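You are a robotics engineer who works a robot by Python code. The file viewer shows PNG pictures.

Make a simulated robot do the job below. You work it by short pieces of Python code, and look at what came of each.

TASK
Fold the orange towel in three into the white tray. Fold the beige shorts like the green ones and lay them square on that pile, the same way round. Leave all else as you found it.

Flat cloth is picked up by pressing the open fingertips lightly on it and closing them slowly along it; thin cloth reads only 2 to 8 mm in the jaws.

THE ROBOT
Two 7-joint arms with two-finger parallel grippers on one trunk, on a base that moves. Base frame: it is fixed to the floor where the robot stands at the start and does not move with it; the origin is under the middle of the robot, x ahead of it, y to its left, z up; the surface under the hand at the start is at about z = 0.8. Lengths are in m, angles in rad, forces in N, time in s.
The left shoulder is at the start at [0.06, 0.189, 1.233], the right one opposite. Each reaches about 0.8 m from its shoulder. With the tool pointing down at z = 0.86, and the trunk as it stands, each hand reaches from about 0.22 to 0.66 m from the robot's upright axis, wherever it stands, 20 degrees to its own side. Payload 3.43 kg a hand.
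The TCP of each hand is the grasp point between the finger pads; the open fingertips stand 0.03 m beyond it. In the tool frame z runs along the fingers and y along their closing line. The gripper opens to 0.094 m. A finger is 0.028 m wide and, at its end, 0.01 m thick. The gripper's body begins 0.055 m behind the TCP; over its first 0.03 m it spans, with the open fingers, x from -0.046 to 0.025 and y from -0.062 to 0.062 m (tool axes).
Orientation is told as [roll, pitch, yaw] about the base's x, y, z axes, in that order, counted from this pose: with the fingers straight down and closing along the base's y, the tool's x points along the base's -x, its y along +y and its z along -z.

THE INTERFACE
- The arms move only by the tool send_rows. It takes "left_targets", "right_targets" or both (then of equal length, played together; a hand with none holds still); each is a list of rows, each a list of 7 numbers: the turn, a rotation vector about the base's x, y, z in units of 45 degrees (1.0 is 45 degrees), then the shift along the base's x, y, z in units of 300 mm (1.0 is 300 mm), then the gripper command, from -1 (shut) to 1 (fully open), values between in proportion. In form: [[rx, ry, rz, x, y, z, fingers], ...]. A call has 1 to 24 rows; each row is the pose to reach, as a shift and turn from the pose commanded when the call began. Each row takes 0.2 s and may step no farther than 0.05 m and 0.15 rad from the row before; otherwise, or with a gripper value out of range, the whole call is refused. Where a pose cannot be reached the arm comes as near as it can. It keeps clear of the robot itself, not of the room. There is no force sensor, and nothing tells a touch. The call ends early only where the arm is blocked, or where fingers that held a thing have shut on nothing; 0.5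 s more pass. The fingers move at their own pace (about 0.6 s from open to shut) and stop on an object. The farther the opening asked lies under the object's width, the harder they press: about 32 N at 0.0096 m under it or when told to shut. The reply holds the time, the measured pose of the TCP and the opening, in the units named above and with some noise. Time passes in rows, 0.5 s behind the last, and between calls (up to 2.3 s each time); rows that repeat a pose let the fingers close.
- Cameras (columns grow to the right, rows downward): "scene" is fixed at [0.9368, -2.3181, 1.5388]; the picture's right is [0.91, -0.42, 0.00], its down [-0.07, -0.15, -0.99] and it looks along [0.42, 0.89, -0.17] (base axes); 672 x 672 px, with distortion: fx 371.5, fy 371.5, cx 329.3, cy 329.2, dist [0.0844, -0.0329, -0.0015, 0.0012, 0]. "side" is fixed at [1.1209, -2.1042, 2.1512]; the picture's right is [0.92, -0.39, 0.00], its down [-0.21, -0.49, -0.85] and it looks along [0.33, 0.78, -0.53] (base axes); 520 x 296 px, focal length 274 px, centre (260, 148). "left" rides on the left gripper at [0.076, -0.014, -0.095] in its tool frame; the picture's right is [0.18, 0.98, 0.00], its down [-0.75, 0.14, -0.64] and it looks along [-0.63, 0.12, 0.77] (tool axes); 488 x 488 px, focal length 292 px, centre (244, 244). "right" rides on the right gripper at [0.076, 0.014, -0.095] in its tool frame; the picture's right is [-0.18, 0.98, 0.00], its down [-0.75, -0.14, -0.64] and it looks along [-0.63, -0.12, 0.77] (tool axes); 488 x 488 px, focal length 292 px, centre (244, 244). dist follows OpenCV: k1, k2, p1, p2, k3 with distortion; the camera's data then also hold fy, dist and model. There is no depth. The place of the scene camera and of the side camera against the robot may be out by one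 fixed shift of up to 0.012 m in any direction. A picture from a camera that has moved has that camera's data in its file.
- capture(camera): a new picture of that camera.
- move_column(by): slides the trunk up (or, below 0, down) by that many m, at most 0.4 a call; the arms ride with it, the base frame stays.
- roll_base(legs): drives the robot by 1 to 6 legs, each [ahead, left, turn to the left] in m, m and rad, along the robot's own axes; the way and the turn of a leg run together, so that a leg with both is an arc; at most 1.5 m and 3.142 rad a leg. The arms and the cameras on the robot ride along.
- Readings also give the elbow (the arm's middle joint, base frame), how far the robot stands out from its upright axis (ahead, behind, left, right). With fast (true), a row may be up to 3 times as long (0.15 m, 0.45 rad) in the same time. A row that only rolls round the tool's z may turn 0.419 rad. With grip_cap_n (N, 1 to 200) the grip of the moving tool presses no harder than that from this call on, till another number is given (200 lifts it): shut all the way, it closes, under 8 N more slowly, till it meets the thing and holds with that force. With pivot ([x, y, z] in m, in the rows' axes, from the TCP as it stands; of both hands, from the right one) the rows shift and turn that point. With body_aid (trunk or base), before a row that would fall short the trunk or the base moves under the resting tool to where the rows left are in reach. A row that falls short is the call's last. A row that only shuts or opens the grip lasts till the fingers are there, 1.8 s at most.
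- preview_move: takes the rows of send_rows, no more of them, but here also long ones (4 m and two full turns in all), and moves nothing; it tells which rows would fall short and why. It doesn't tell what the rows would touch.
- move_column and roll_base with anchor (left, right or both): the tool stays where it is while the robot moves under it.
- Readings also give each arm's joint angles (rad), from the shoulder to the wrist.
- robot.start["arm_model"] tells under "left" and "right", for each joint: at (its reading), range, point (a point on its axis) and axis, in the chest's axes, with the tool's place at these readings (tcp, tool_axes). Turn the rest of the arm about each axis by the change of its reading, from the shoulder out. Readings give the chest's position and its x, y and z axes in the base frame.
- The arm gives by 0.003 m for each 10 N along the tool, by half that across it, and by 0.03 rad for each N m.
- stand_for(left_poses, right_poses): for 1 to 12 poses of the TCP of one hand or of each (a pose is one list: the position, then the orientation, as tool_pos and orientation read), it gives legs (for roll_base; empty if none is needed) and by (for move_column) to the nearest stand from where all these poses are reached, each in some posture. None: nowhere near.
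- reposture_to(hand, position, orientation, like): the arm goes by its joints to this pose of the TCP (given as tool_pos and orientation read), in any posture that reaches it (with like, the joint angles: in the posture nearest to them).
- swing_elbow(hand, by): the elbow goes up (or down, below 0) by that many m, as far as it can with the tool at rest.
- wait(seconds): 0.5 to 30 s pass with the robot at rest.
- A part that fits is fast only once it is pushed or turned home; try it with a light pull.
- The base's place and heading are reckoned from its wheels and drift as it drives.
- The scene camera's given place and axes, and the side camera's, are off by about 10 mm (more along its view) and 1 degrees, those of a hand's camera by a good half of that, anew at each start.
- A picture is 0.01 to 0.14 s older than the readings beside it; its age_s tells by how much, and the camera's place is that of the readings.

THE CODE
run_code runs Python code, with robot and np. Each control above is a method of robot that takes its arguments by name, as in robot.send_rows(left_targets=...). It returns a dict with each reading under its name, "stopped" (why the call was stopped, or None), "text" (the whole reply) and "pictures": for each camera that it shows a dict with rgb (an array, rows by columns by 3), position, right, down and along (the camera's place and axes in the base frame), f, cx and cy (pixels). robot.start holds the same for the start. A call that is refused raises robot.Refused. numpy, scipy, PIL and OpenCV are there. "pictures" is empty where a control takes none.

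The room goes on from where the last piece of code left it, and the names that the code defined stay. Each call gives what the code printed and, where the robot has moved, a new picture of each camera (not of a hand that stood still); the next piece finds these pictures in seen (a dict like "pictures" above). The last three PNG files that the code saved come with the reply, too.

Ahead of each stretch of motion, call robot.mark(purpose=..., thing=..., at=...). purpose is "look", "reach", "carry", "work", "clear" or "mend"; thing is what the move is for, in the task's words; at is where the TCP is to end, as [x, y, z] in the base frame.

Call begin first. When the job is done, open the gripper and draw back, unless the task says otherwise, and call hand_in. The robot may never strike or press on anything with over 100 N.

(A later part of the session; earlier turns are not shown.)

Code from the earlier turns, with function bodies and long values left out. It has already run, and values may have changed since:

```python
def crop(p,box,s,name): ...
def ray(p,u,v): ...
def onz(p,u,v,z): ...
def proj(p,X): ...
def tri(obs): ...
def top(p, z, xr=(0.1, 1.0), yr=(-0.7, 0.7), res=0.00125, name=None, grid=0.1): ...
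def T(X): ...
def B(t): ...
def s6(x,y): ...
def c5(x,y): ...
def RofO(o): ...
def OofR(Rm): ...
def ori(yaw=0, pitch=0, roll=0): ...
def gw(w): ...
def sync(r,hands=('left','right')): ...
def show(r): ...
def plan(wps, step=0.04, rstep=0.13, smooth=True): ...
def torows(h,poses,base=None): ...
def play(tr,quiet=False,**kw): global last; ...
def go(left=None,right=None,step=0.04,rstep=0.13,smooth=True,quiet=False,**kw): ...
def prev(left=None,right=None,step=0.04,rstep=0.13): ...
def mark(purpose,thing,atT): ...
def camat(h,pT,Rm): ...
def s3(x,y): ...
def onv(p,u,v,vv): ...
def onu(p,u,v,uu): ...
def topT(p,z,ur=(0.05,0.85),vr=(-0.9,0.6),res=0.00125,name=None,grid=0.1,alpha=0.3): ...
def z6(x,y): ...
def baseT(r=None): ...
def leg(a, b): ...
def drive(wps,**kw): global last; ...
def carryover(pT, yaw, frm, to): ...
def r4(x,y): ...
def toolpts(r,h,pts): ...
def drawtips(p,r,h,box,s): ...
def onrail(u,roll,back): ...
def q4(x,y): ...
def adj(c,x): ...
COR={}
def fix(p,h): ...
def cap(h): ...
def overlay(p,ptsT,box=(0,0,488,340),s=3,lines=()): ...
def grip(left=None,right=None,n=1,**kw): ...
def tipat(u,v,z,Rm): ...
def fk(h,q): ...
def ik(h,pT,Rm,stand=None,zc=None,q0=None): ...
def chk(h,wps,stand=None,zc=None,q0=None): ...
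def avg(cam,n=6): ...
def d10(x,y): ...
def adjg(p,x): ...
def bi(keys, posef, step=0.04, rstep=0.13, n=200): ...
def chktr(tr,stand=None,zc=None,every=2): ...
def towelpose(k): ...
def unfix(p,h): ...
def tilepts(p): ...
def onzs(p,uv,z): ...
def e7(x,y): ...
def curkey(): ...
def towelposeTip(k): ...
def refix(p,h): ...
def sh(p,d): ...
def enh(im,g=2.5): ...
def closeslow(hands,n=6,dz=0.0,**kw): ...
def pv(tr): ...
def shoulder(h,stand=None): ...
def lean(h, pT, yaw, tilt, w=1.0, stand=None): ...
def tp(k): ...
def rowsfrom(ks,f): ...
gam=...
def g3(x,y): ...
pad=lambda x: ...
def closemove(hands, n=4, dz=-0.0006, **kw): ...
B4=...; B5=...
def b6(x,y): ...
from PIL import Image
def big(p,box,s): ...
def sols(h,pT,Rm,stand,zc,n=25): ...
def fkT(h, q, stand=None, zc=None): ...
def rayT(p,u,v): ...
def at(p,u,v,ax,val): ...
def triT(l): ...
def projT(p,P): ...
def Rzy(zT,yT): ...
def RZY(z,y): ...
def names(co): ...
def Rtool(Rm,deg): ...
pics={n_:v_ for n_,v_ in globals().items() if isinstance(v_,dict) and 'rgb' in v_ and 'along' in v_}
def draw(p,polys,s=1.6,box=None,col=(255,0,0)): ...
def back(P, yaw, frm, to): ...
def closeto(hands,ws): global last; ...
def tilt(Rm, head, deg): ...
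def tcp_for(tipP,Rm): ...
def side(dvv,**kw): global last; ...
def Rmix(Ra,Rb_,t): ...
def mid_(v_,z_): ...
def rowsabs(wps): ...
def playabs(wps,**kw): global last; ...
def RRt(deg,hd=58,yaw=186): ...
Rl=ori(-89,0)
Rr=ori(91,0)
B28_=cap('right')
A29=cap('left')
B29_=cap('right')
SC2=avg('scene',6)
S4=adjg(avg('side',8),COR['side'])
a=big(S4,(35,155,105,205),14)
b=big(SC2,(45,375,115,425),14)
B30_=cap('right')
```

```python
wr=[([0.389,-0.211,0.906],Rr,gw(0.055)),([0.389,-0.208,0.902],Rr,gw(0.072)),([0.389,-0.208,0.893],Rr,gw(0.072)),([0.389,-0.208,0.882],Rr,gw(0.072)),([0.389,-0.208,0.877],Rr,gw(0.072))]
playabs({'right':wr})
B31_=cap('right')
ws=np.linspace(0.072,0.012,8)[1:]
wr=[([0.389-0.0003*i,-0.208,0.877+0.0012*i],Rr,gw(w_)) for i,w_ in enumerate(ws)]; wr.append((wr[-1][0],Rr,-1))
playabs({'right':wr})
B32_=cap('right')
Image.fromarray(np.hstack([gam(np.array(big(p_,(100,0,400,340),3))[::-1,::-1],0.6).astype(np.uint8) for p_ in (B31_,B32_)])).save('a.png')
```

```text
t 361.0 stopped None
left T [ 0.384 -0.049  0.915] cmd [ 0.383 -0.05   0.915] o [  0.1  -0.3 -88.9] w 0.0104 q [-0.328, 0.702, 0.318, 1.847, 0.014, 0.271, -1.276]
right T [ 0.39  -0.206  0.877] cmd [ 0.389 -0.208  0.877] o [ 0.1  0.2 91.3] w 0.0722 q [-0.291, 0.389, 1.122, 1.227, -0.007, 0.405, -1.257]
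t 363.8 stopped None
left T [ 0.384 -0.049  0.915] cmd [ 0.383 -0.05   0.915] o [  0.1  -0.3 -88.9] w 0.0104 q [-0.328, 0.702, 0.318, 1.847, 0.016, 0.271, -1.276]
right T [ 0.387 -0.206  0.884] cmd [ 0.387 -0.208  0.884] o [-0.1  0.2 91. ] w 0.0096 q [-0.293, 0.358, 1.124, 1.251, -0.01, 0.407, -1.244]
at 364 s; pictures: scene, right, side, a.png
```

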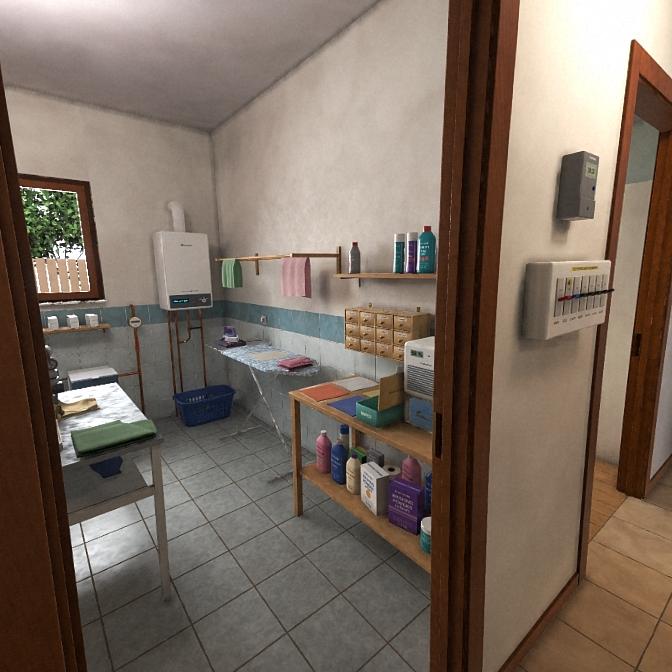

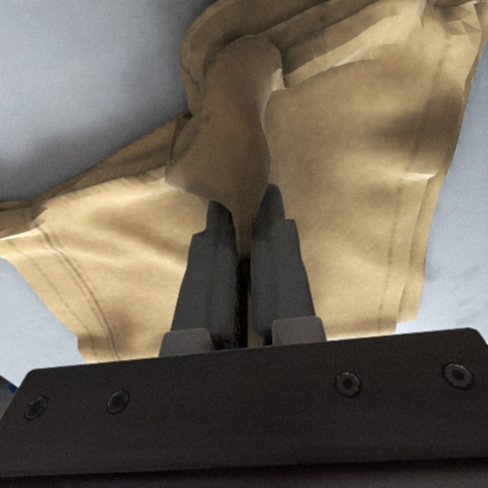

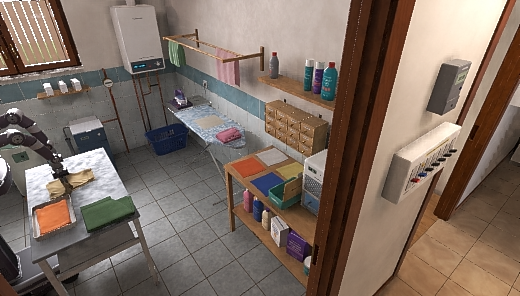

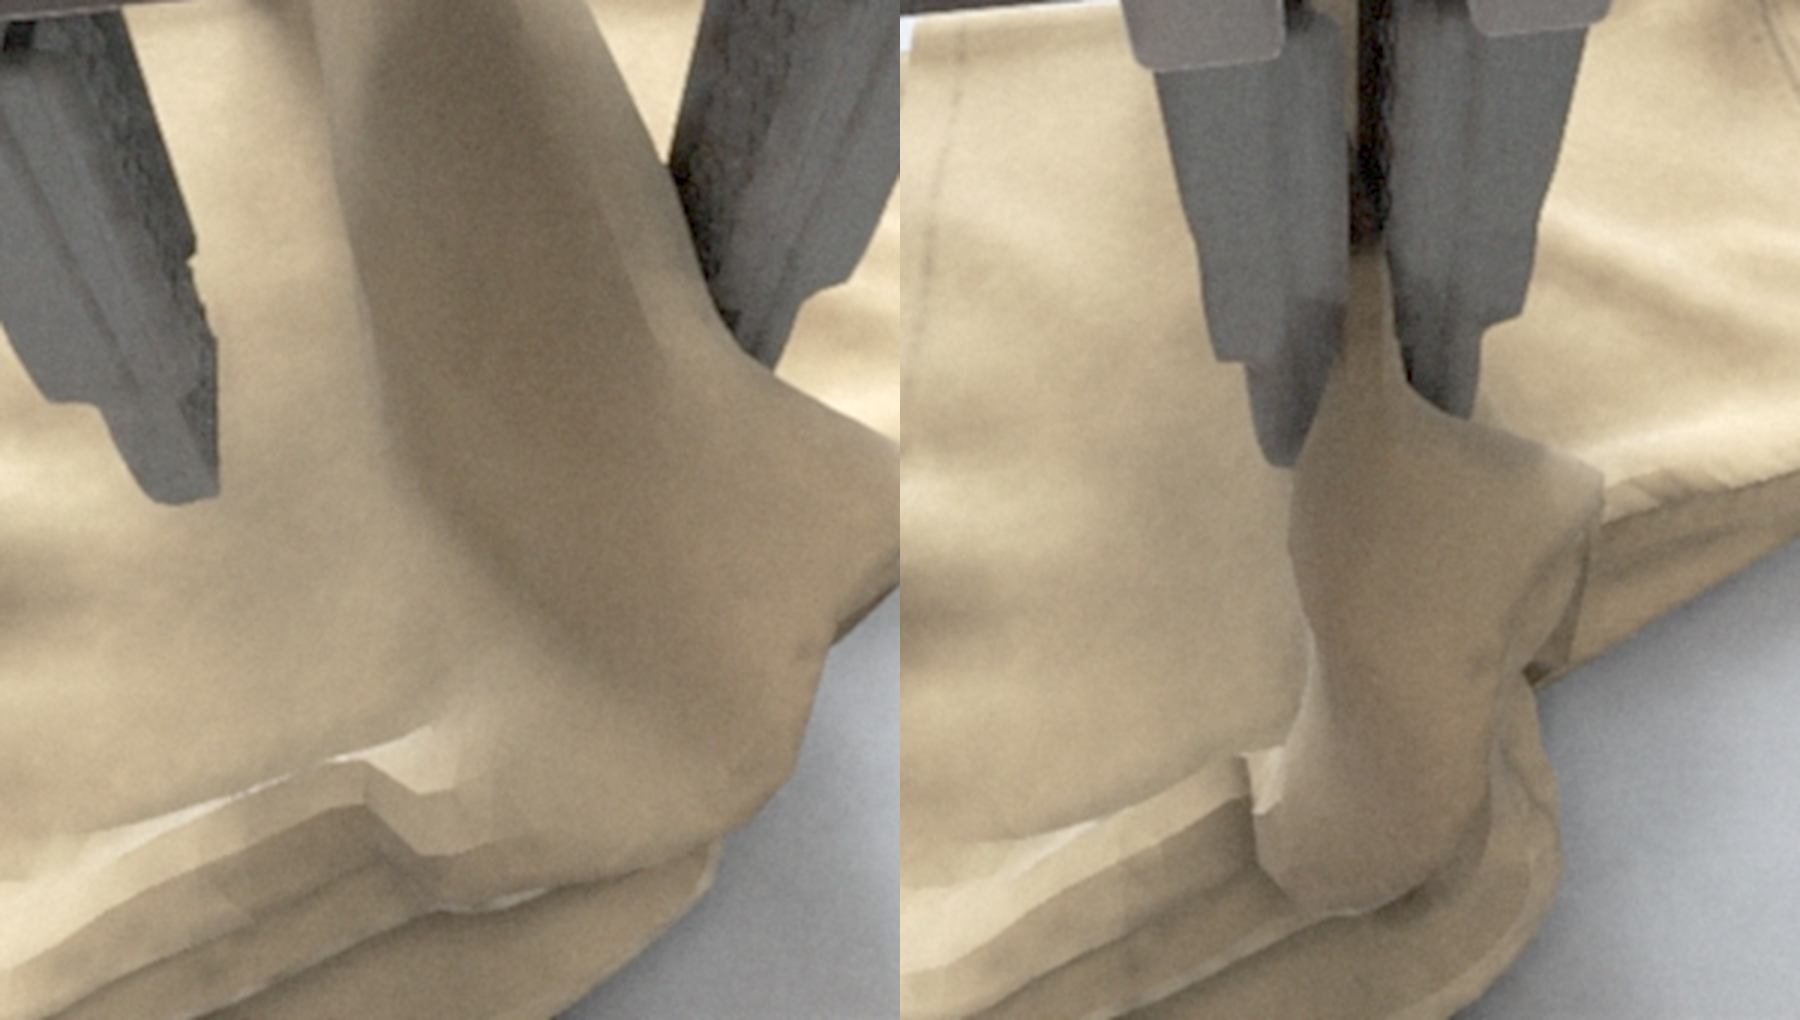

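```python
mark('carry','beige shorts, to the green pile',[0.385,-0.05,1.16])
go(left=[([0.384,-0.05,0.92],Rl,-1),([0.385,-0.05,1.0],Rl,-1)],right=[([0.387,-0.21,0.91],Rr,-1),([0.388,-0.212,0.994],Rr,-1)],step=0.018)
A33=cap('left'); B33_=cap('right')
Image.fromarray(np.hstack([A33['rgb'][:340][::-1,::-1],gam(B33_['rgb'],0.7).astype(np.uint8)[:340][::-1,::-1]])).resize((1952,680),Image.LANCZOS).save('a.png')
SC2=avg('scene',4); S4=adjg(avg('side',6),COR['side'])
a=big(S4,(35,155,105,205),14); b=big(SC2,(45,370,115,420),14)
Image.fromarray(np.vstack([gam(np.array(a),0.7),gam(np.array(b),0.7)]).astype(np.uint8)).save('b.png')
```

```text
t 365.7 stopped None
left T [ 0.385 -0.049  1.   ] cmd [ 0.385 -0.05   1.   ] o [  0.2  -0.4 -88.9] w 0.0104 q [-0.326, 0.501, 0.241, 1.923, 0.01, 0.473, -1.274]
right T [ 0.389 -0.21   0.994] cmd [ 0.388 -0.212  0.994] o [-0.1  0.2 90.9] w 0.0096 q [-0.281, 0.08, 1.011, 1.422, -0.009, 0.63, -1.26]
at 366 s; pictures: scene, right, left, side, a.png, b.png
```

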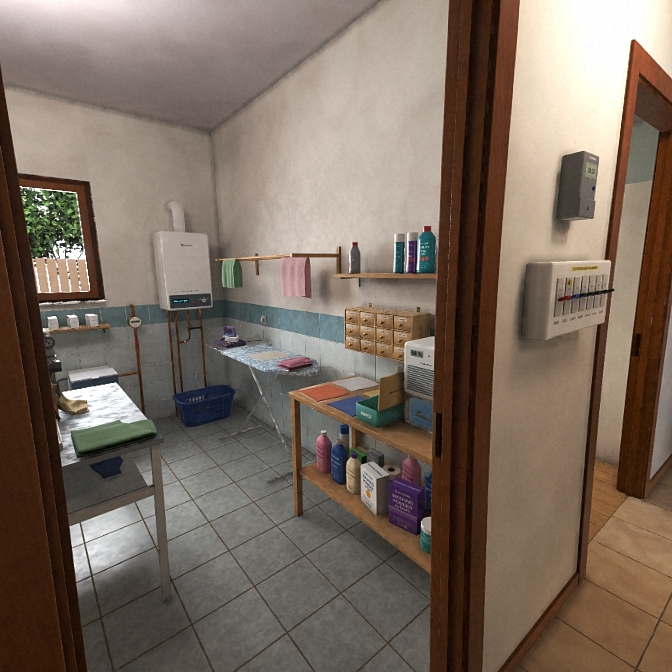

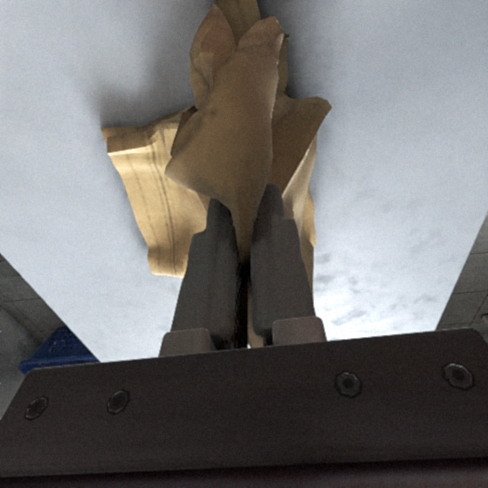

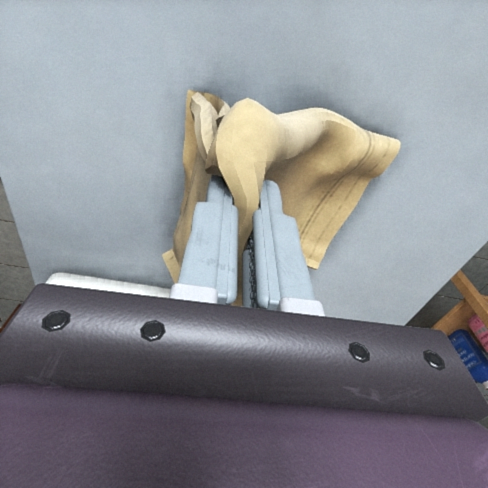

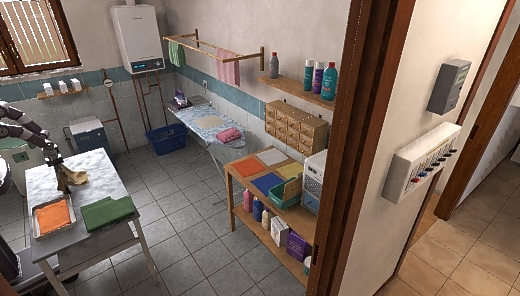

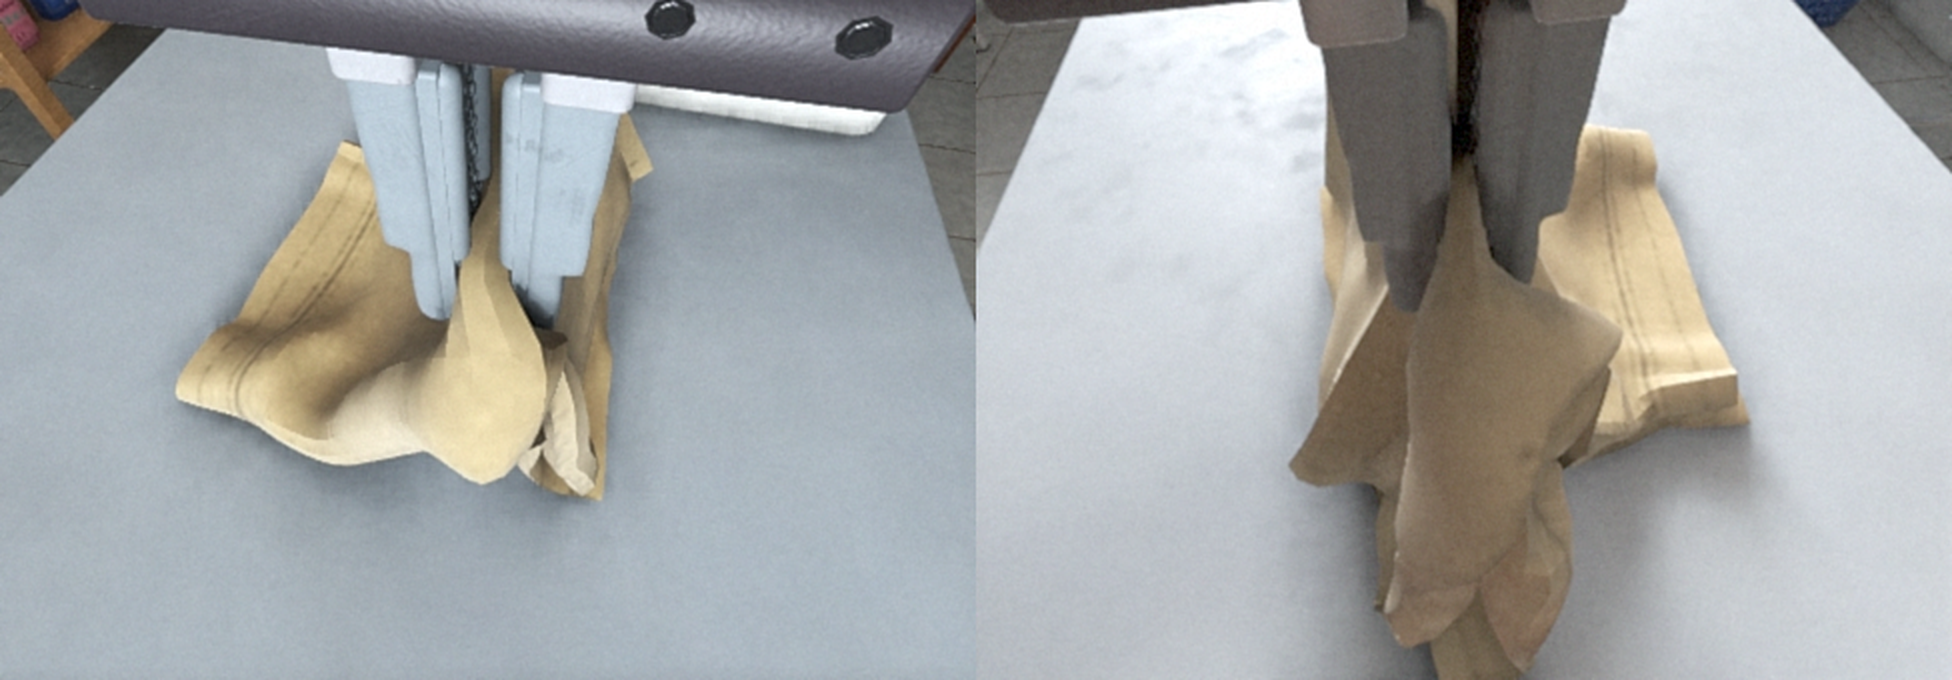

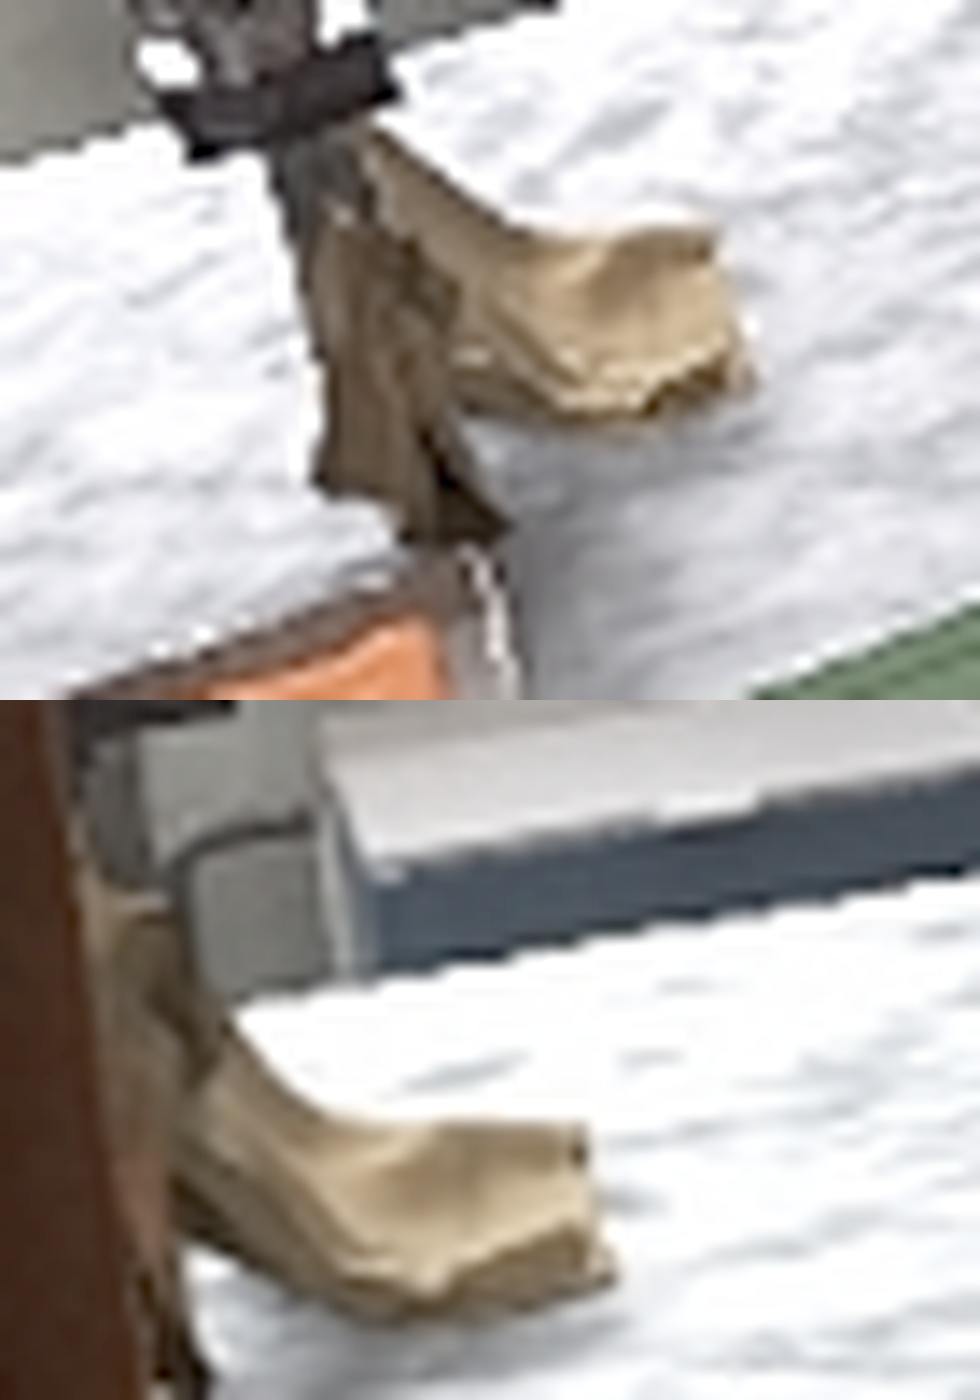

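```python
r=robot.move_column(by=0.16); last=r; sync(r); show(r)
A34=cap('left'); B34_=cap('right')
Image.fromarray(np.hstack([np.array(big(A34,(110,0,380,300),3.4))[::-1,::-1],gam(np.array(big(B34_,(110,0,380,300),3.4)),0.7).astype(np.uint8)[::-1,::-1]])).save('a.png')
SC2=avg('scene',4); S4=adjg(avg('side',4),COR['side'])
a=big(S4,(30,135,100,195),14); b=big(SC2,(35,345,105,405),14)
Image.fromarray(np.hstack([gam(np.array(a),0.7),gam(np.array(b),0.7)]).astype(np.uint8)).save('b.png')
```

```text
t 368.8 stopped None
left T [ 0.386 -0.048  1.159] cmd [ 0.386 -0.048  1.159] o [  0.1  -0.4 -88.9] w 0.0104 q [-0.325, 0.508, 0.22, 1.936, 0.014, 0.471, -1.278]
right T [ 0.389 -0.21   1.154] cmd [ 0.389 -0.21   1.154] o [ 0.   0.3 90.9] w 0.0096 q [-0.283, 0.056, 1.04, 1.401, -0.009, 0.642, -1.258]
at 372 s; pictures: scene, right, left, side, a.png, b.png
```

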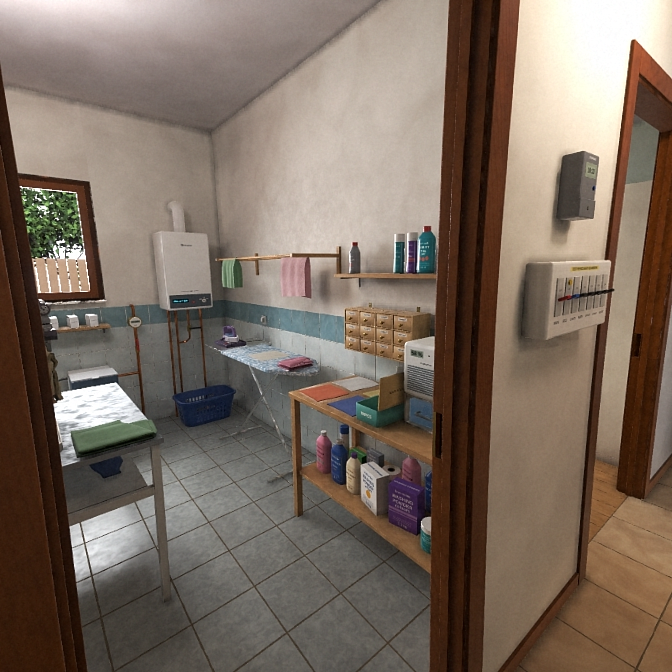

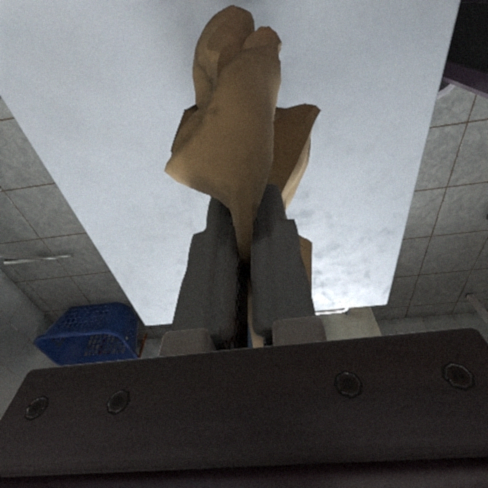

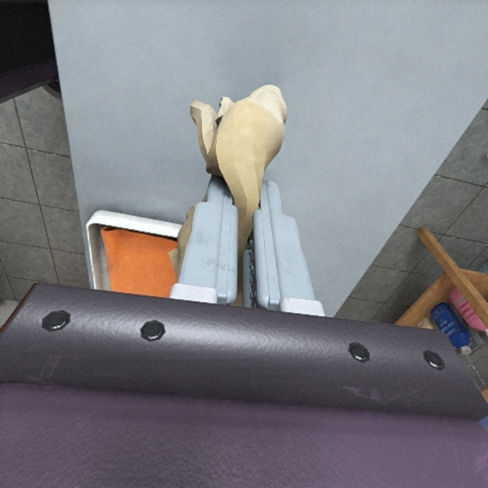

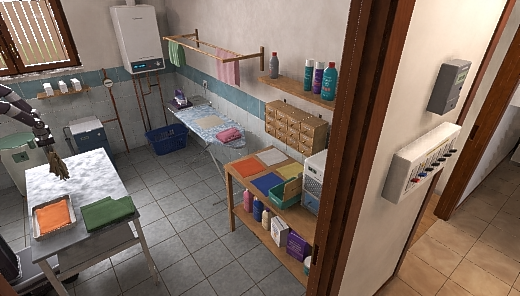

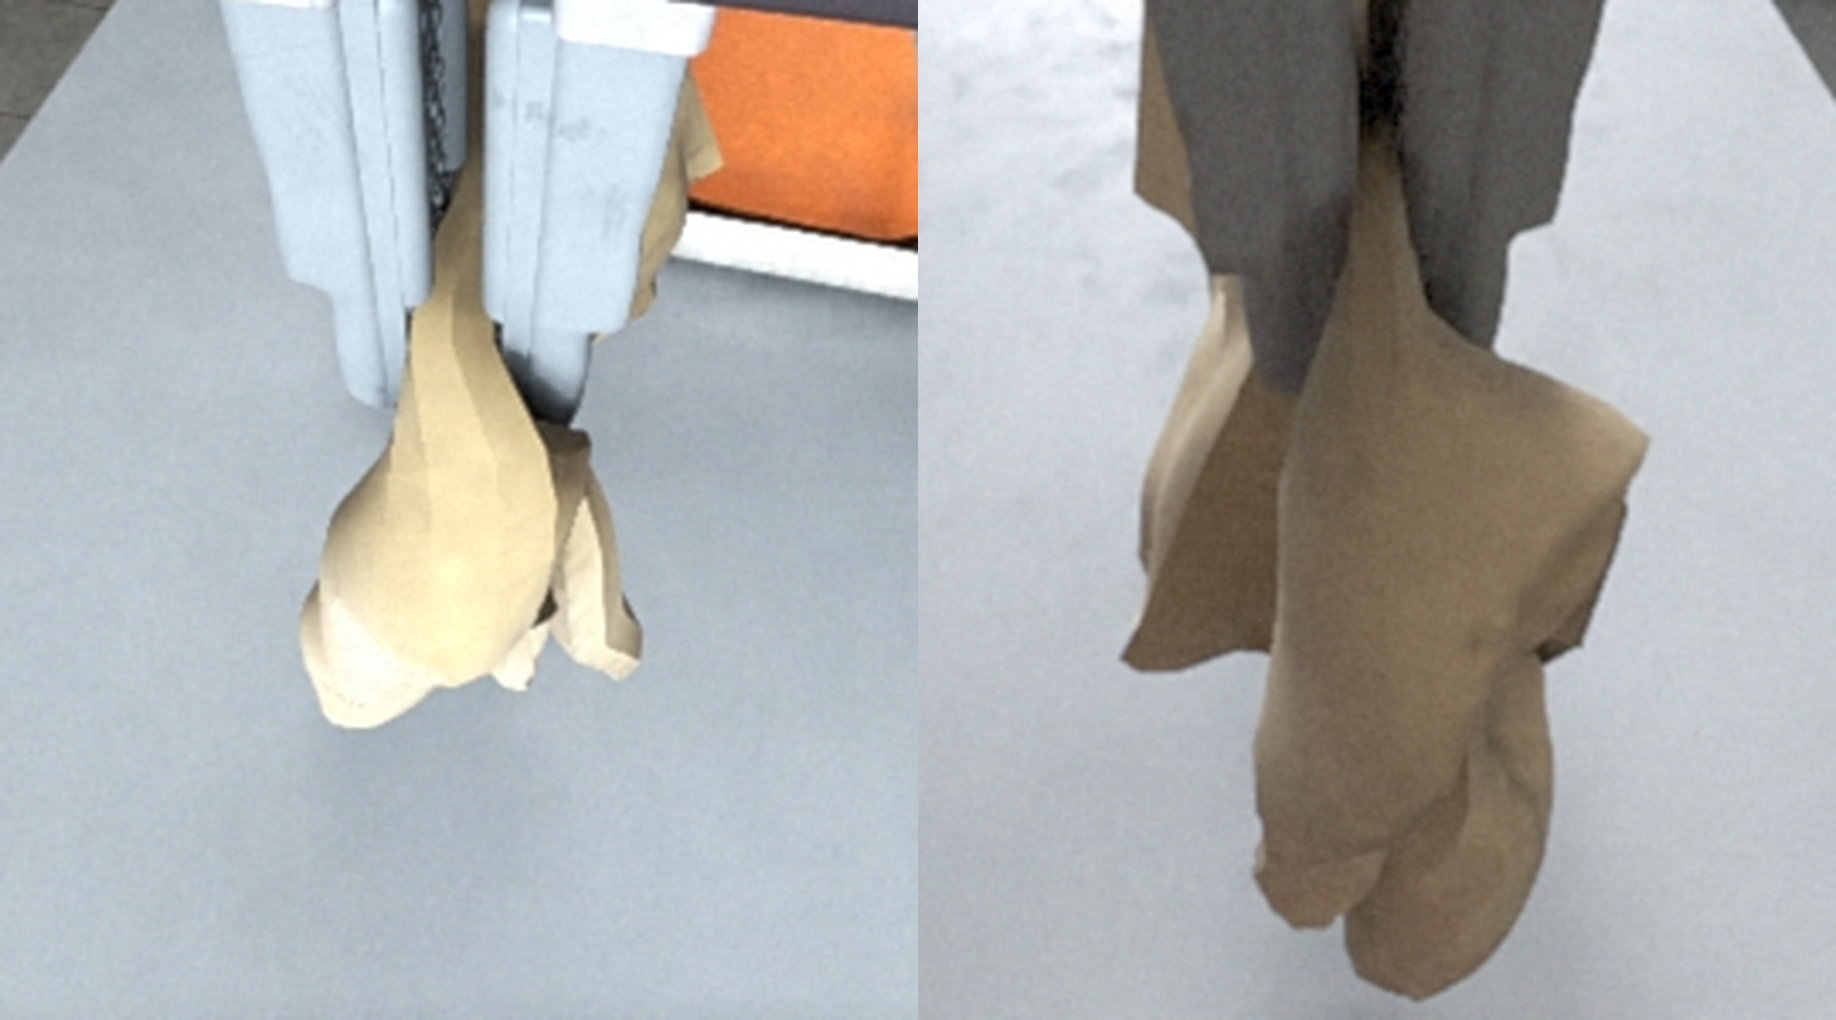

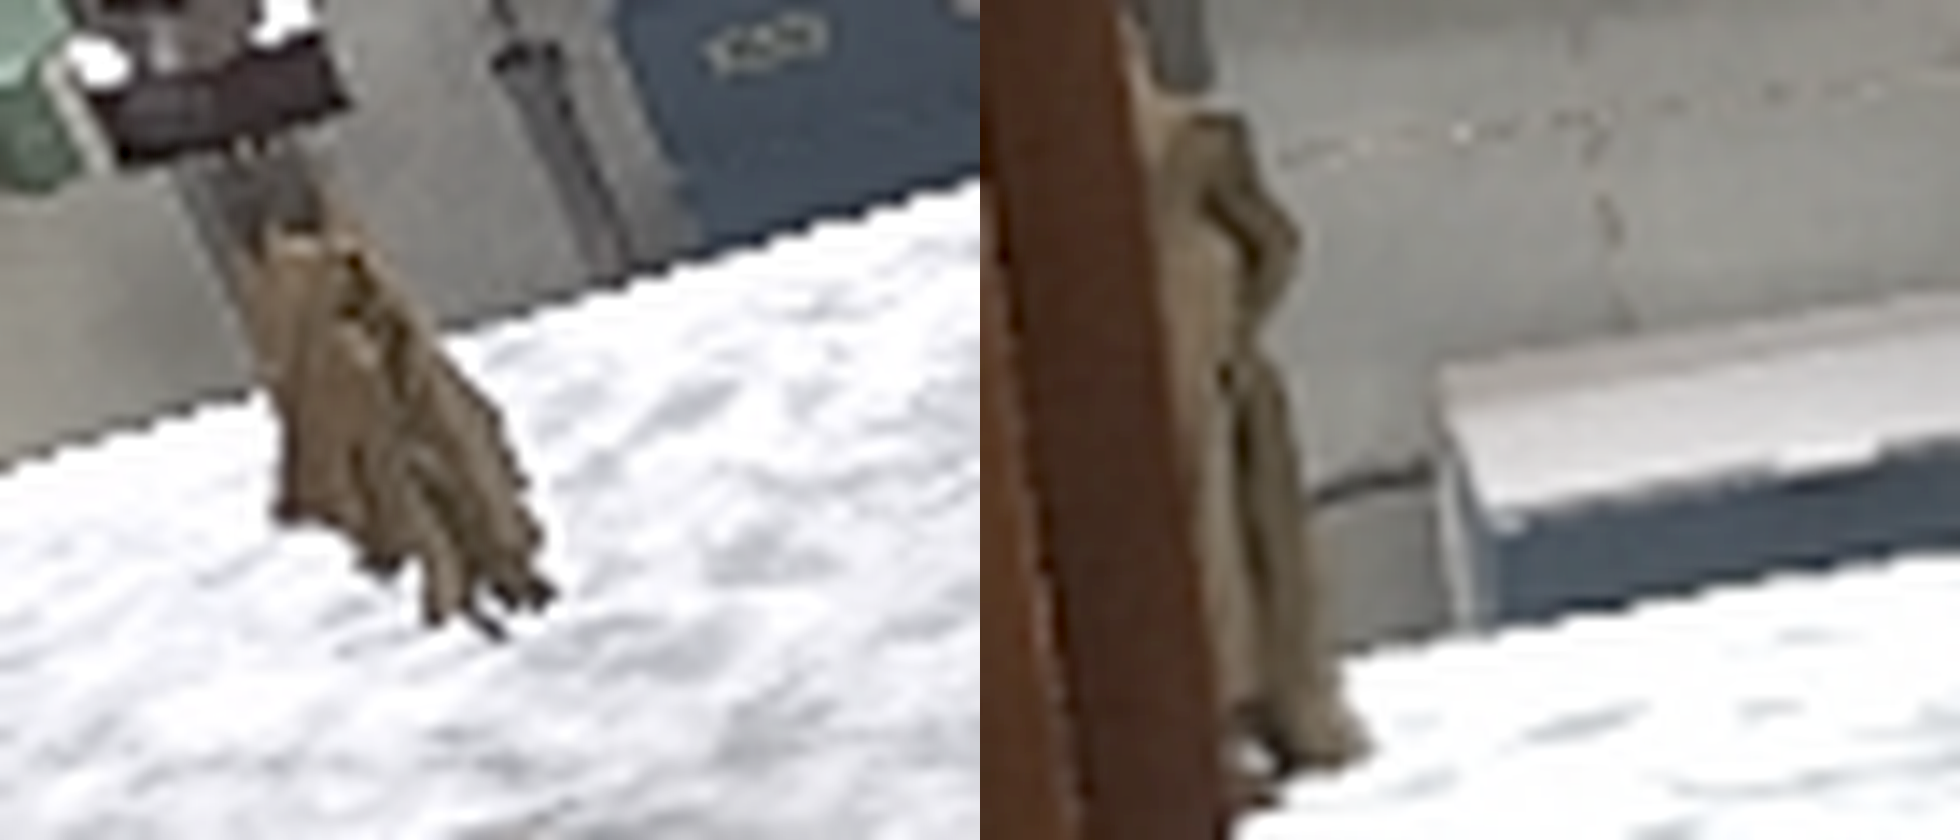

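```python
for nm,px in [('top leg corner',(265,29)),('low leg corner',(232,6)),('flute',(319,106)),('cap',(166,172)),('cap2',(212,108)),('inner',(316,243))]:
    print(nm,[at(B34_,*px,2,z_) for z_ in (0.93,0.97,1.05,1.12)])
for nm,px in [('top leg in',(197,101)),('low leg in',(226,97)),('centre',(275,86)),('flute',(168,252))]:
    print(nm,[at(A34,*px,2,z_) for z_ in (0.89,0.97,1.05,1.12)])
print(triT([(A34,168,252),(B34_,319,106)]))
pts=[[(0.42,-0.255,0.97)],[(0.385,-0.295,0.97)],[(0.34,-0.22,0.97)],[(0.389,-0.21,1.124)],[(0.39,-0.185,0.895)],[(0.39,0.0,0.895)]]
draw(S4,pts,14,(30,135,100,195),[(255,0,0),(0,255,0),(0,0,255),(255,255,0),(0,255,255),(255,0,255)]).save('a.png')
```

```text
top leg corner [array([ 0.366, -0.264,  0.93 ]), array([ 0.367, -0.267,  0.97 ]), array([ 0.37 , -0.273,  1.05 ]), array([ 0.372, -0.278,  1.12 ])]
low leg corner [array([ 0.39 , -0.284,  0.93 ]), array([ 0.388, -0.284,  0.97 ]), array([ 0.385, -0.285,  1.05 ]), array([ 0.382, -0.285,  1.12 ])]
flute [array([ 0.321, -0.195,  0.93 ]), array([ 0.328, -0.206,  0.97 ]), array([ 0.343, -0.23 ,  1.05 ]), array([ 0.355, -0.251,  1.12 ])]
cap [array([ 0.493, -0.153,  0.93 ]), array([ 0.478, -0.17 ,  0.97 ]), array([ 0.448, -0.204,  1.05 ]), array([ 0.421, -0.235,  1.12 ])]
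cap2 [array([ 0.425, -0.21 ,  0.93 ]), array([ 0.419, -0.22 ,  0.97 ]), array([ 0.406, -0.24 ,  1.05 ]), array([ 0.395, -0.257,  1.12 ])]
inner [array([ 0.327, -0.018,  0.93 ]), array([ 0.333, -0.053,  0.97 ]), array([ 0.346, -0.123,  1.05 ]), array([ 0.358, -0.183,  1.12 ])]
top leg in [array([ 0.339, -0.073,  0.89 ]), array([ 0.346, -0.051,  0.97 ]), array([ 0.352, -0.03 ,  1.05 ]), array([ 0.358, -0.01 ,  1.12 ])]
low leg in [array([ 0.371, -0.062,  0.89 ]), array([ 0.37 , -0.043,  0.97 ]), array([ 0.37 , -0.023,  1.05 ]), array([ 0.369, -0.006,  1.12 ])]
centre [array([ 0.422, -0.039,  0.89 ]), array([ 0.41 , -0.025,  0.97 ]), array([ 0.399, -0.01 ,  1.05 ]), array([0.388, 0.002, 1.12 ])]
flute [array([ 0.319, -0.314,  0.89 ]), array([ 0.33 , -0.239,  0.97 ]), array([ 0.341, -0.164,  1.05 ]), array([ 0.35 , -0.099,  1.12 ])]
(array([ 0.333, -0.214,  0.997]), [array([-0.2,  0. ]), array([-0.3,  0. ])])
at 372 s; pictures: a.png
```

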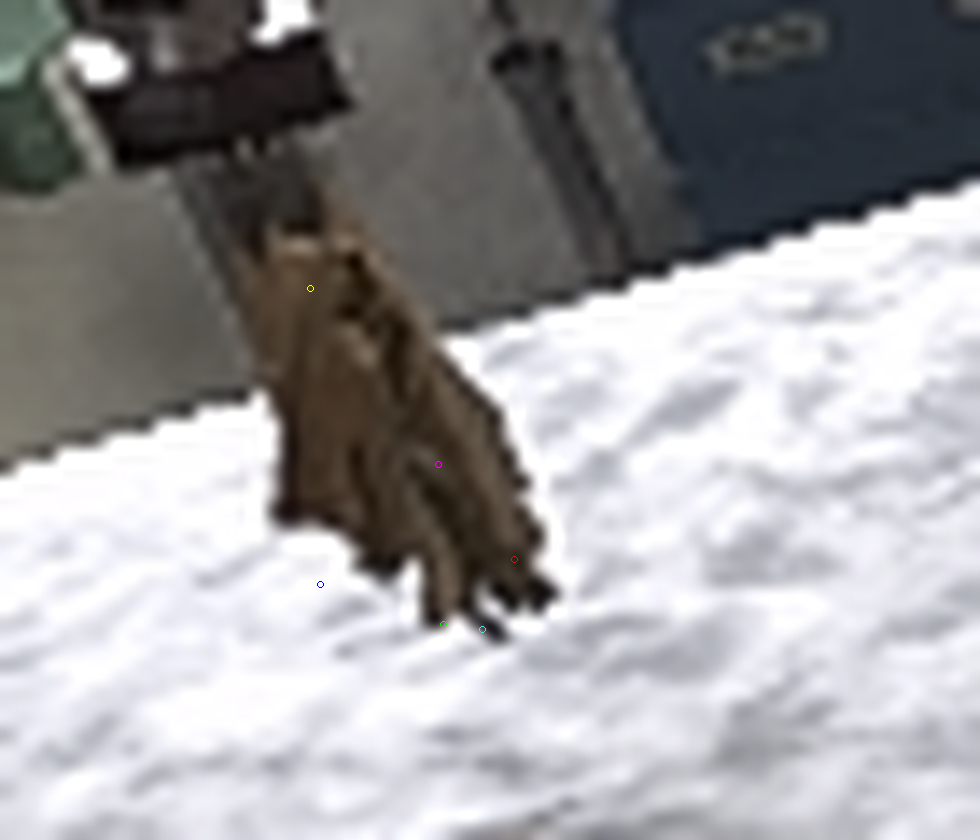

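```python
def foot(u_,v_,hd):
    a=np.radians(hd); c_,s_=np.cos(a),np.sin(a)
    return [(u_+c_*x_-s_*y_,v_+s_*x_+c_*y_,0.0) for x_,y_ in [(0.23,0.23),(0.23,-0.23),(-0.25,-0.23),(-0.25,0.23),(0.23,0.23)]]
path=[(-0.2,-0.45,0),(-0.19,-0.92,18),(0.1,-1.2,58),(0.54,-1.22,90)]
def dense(poly,n=8): return [tuple(np.array(poly[i])+(np.array(poly[i+1])-np.array(poly[i]))*t) for i in range(len(poly)-1) for t in np.linspace(0,1,n)]
polys=[dense(foot(*p_)) for p_ in path]
a=draw(SC2,polys[2:],1.6,(0,300,400,672)); b=draw(S4,polys,2.0,(0,0,400,296))
Image.fromarray(np.hstack([np.array(a)[:592],np.array(b)[:592]])).save('a.png')
print(T(S4['position']),T(SC2['position']))
good=[]
for n_,p_ in pics.items():
    if p_['rgb'].shape[0]!=488: continue
    out=[]
    for P in [(-0.3,-1.1,0.0),(0.0,-1.4,0.0),(-0.3,-0.7,0)]:
        dz=(B(np.array(P))-np.array(p_['position']))@np.array(p_['along']); px=projT(p_,P)
        if dz>0 and 0<px[0]<488 and 0<px[1]<330: out.append((P,np.round(px).tolist()))
    if out: print(n_,out)
```

```text
[ 0.558 -2.324  2.169] [ 0.335 -2.478  1.539]
B4 [((0.0, -1.4, 0.0), [19.0, 231.0])]
B5 [((-0.3, -1.1, 0.0), [10.0, 103.0]), ((0.0, -1.4, 0.0), [82.0, 163.0])]
B6 [((0.0, -1.4, 0.0), [10.0, 222.0])]
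B7 [((-0.3, -1.1, 0.0), [10.0, 103.0]), ((0.0, -1.4, 0.0), [82.0, 163.0])]
at 372 s; pictures: a.png
```

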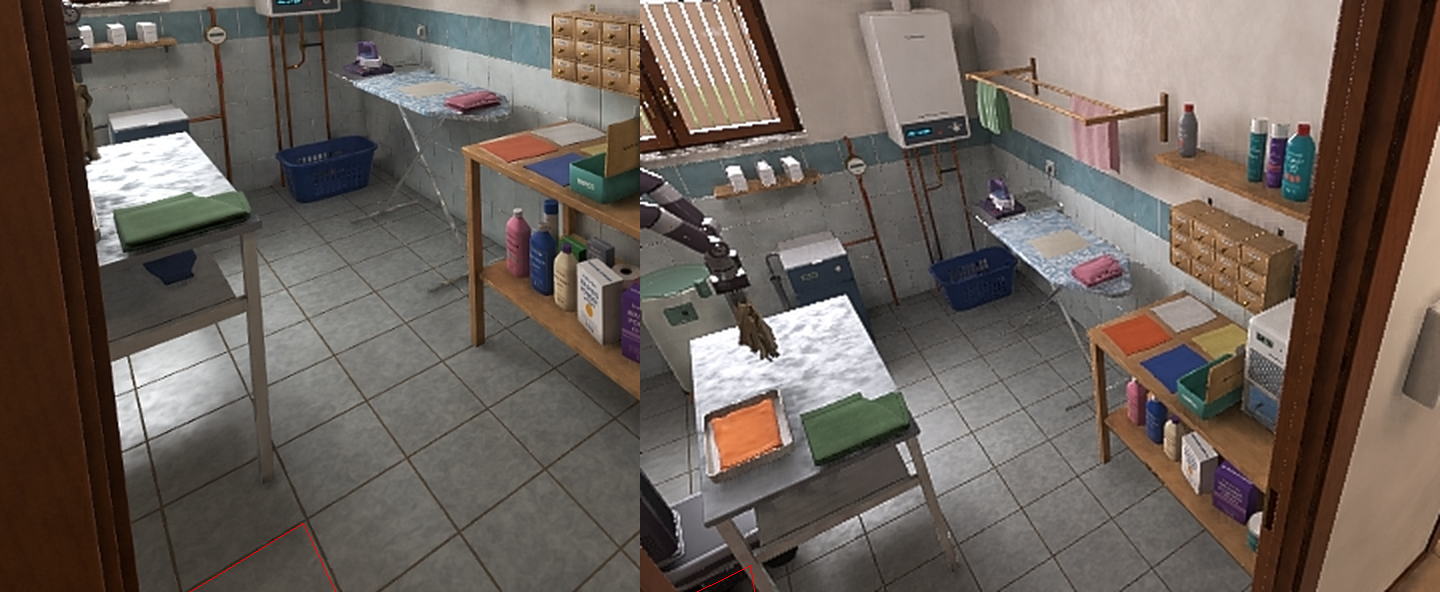

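```python
ims=[np.array(draw(p_,polys,1.5))[::-1,::-1] for p_ in (B5,B4)]
Image.fromarray(np.hstack(ims)).save('a.png')
# door jambs: vertical edges seen by both fixed cameras
def ray2(p,u_,v_):
    a_=T(onz(p,u_,v_,1.0)); return T(p['position']),a_
for nm,(ps,pc) in {'right jamb':((322,200),(437,450)),'left jamb':((8,285),(68,520))}.items():
    o1,a1=ray2(S4,*ps); o2,a2=ray2(SC2,*pc)
    d1=(a1-o1)[:2]; d2=(a2-o2)[:2]; t_=np.linalg.solve(np.stack([d1,-d2],1),(o2-o1)[:2]); print(nm,o1[:2]+t_[0]*d1)
```

```text
right jamb [ 0.433 -2.412]
left jamb [ 0.364 -1.789]
at 372 s; pictures: a.png
```

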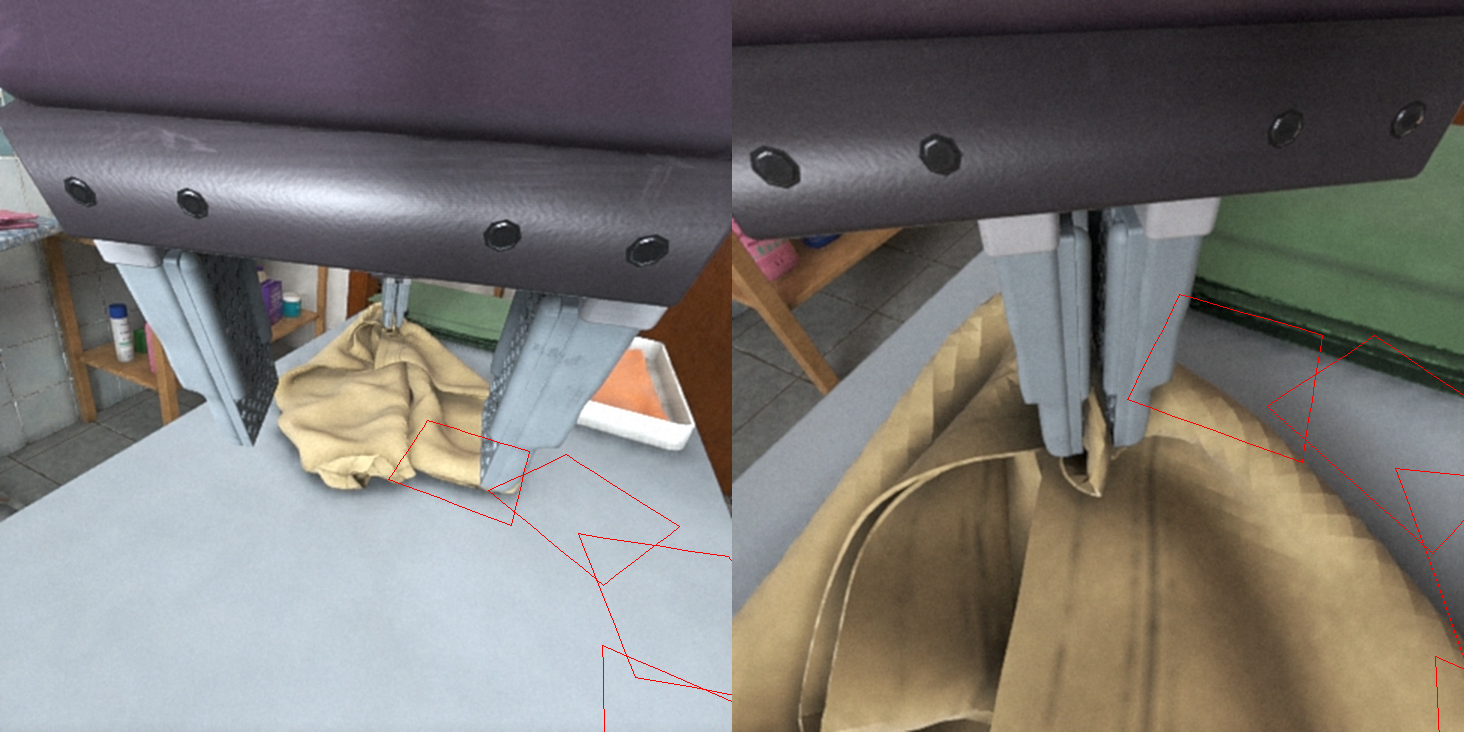

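```python
mark('carry','beige shorts, round to the green pile',[0.20,-0.55,1.16])
drive([(-0.19,-0.33,0),(-0.2,-0.62,5)])
A35=cap('left')
path=[(-0.17,-0.95,22),(0.1,-1.2,58),(0.54,-1.22,90)]; polys=[dense(foot(*p_)) for p_ in path]
Image.fromarray(np.array(draw(A35,polys,2.6))[::-1,::-1]).save('a.png')
```

```text
base [-0.199 -0.624  5.41 ] None
t 375.3 stopped None
left T [ 0.2   -0.512  1.159] cmd [ 0.2   -0.512  1.159] o [  0.1  -0.6 -85.7] w 0.0104 q [-0.325, 0.506, 0.22, 1.936, 0.012, 0.473, -1.278]
right T [ 0.212 -0.673  1.154] cmd [ 0.212 -0.673  1.154] o [ 0.   0.4 94.1] w 0.0096 q [-0.283, 0.058, 1.04, 1.401, -0.009, 0.642, -1.258]
at 376 s; pictures: scene, right, left, side, a.png
```

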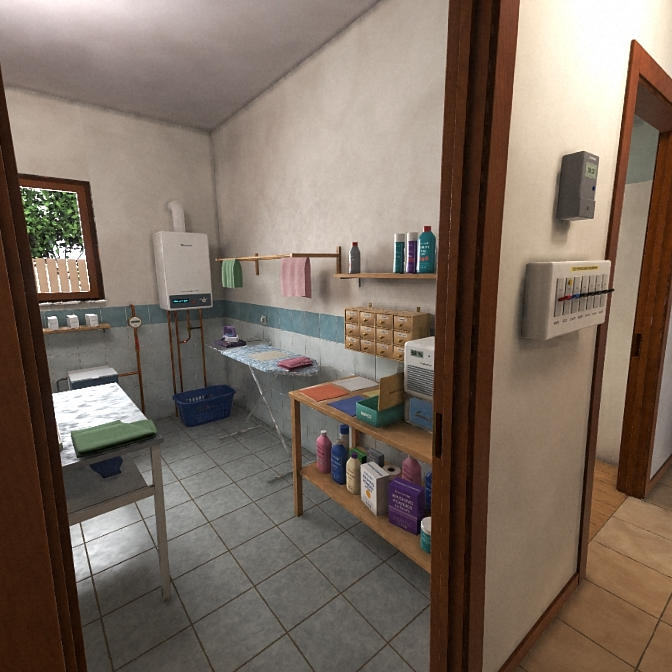

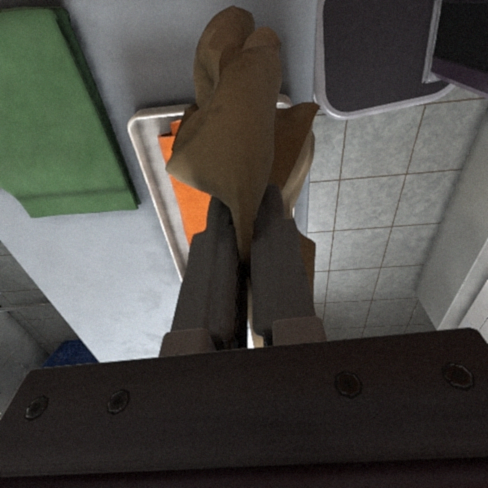

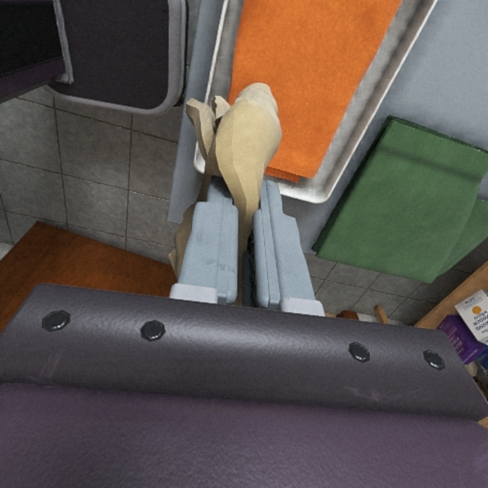

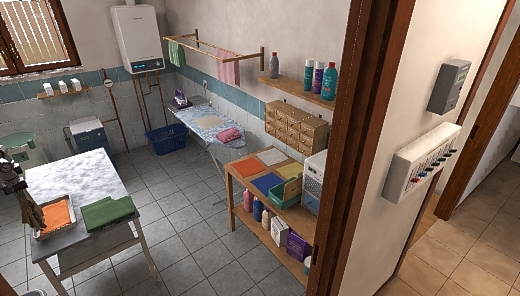

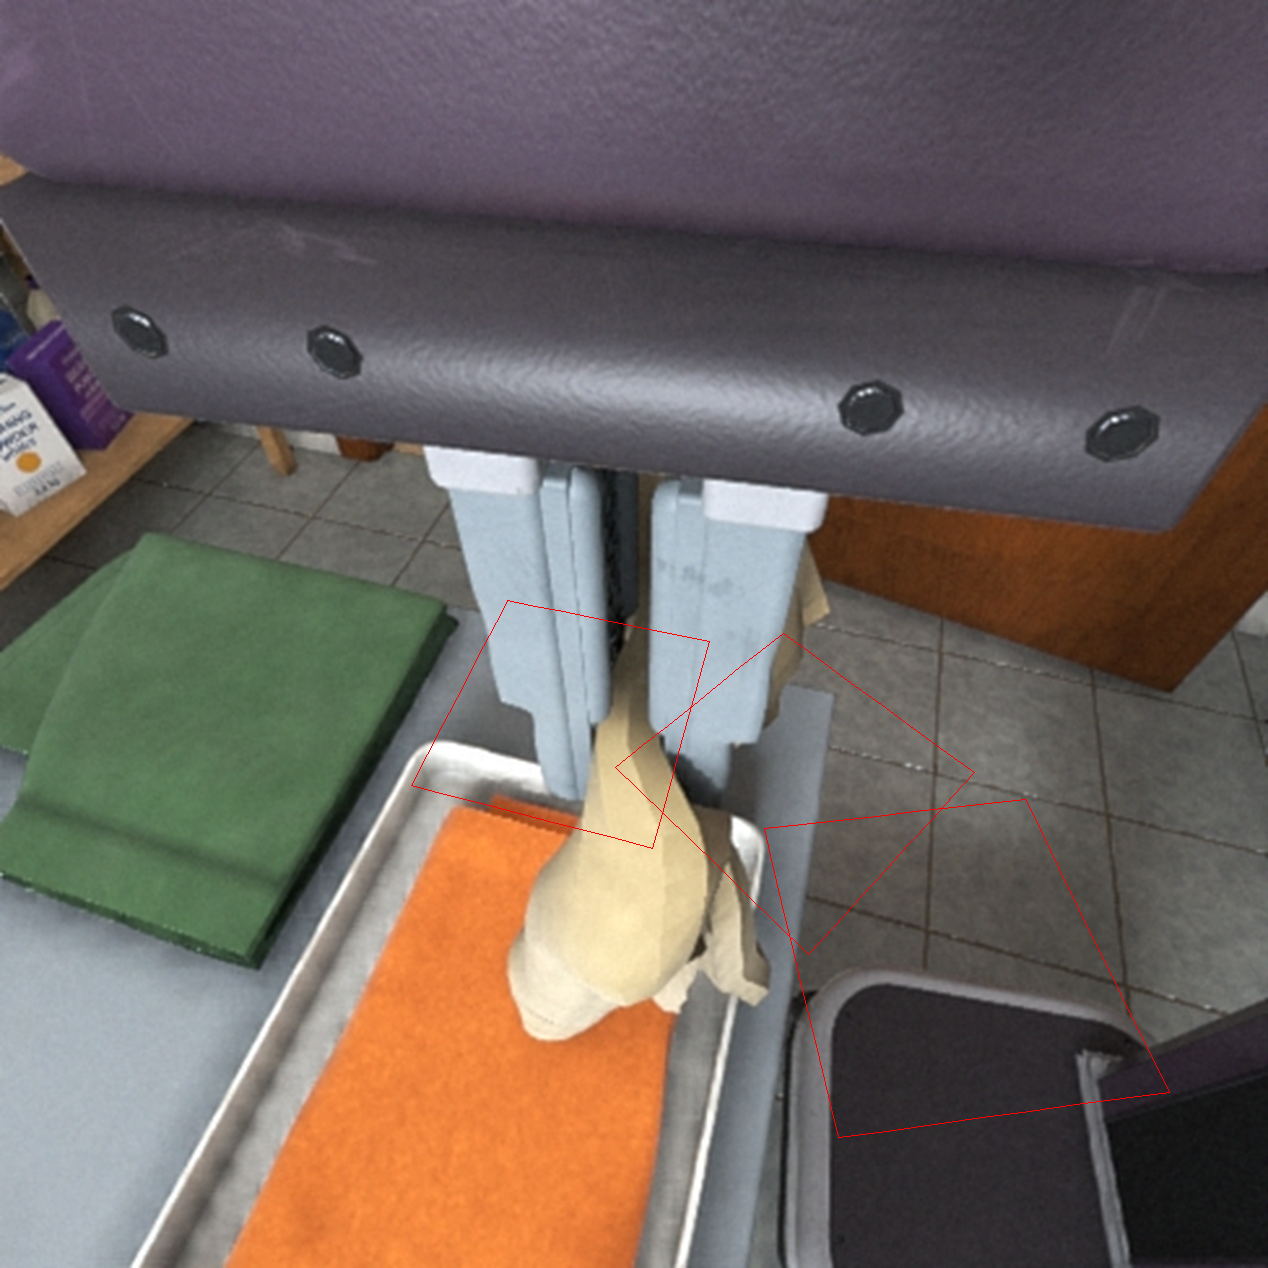

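```python
print('door',at(A35,37,222,2,0.01),at(A35,170,262,2,0.01))
B35_=cap('right')
print('green L',at(A35,389,117,2,0.818),at(A35,316,255,2,0.824),at(A35,432,283,2,0.824))
print('green R',at(B35_,137,207,2,0.818),at(B35_,31,217,2,0.818),at(B35_,56,8,2,0.824))
print('table corner',at(A35,168,221,2,0.802))
```

```text
door [-0.6   -1.579  0.01 ] [ 0.094 -1.689  0.01 ]
green L [ 0.419 -0.511  0.818] [ 0.427 -0.78   0.824] [ 0.707 -0.79   0.824]
green R [ 0.421 -0.505  0.818] [ 0.614 -0.506  0.818] [ 0.416 -0.769  0.824]
table corner [ 0.132 -0.79   0.802]
at 378 s; pictures: none, as the robot has not moved
```

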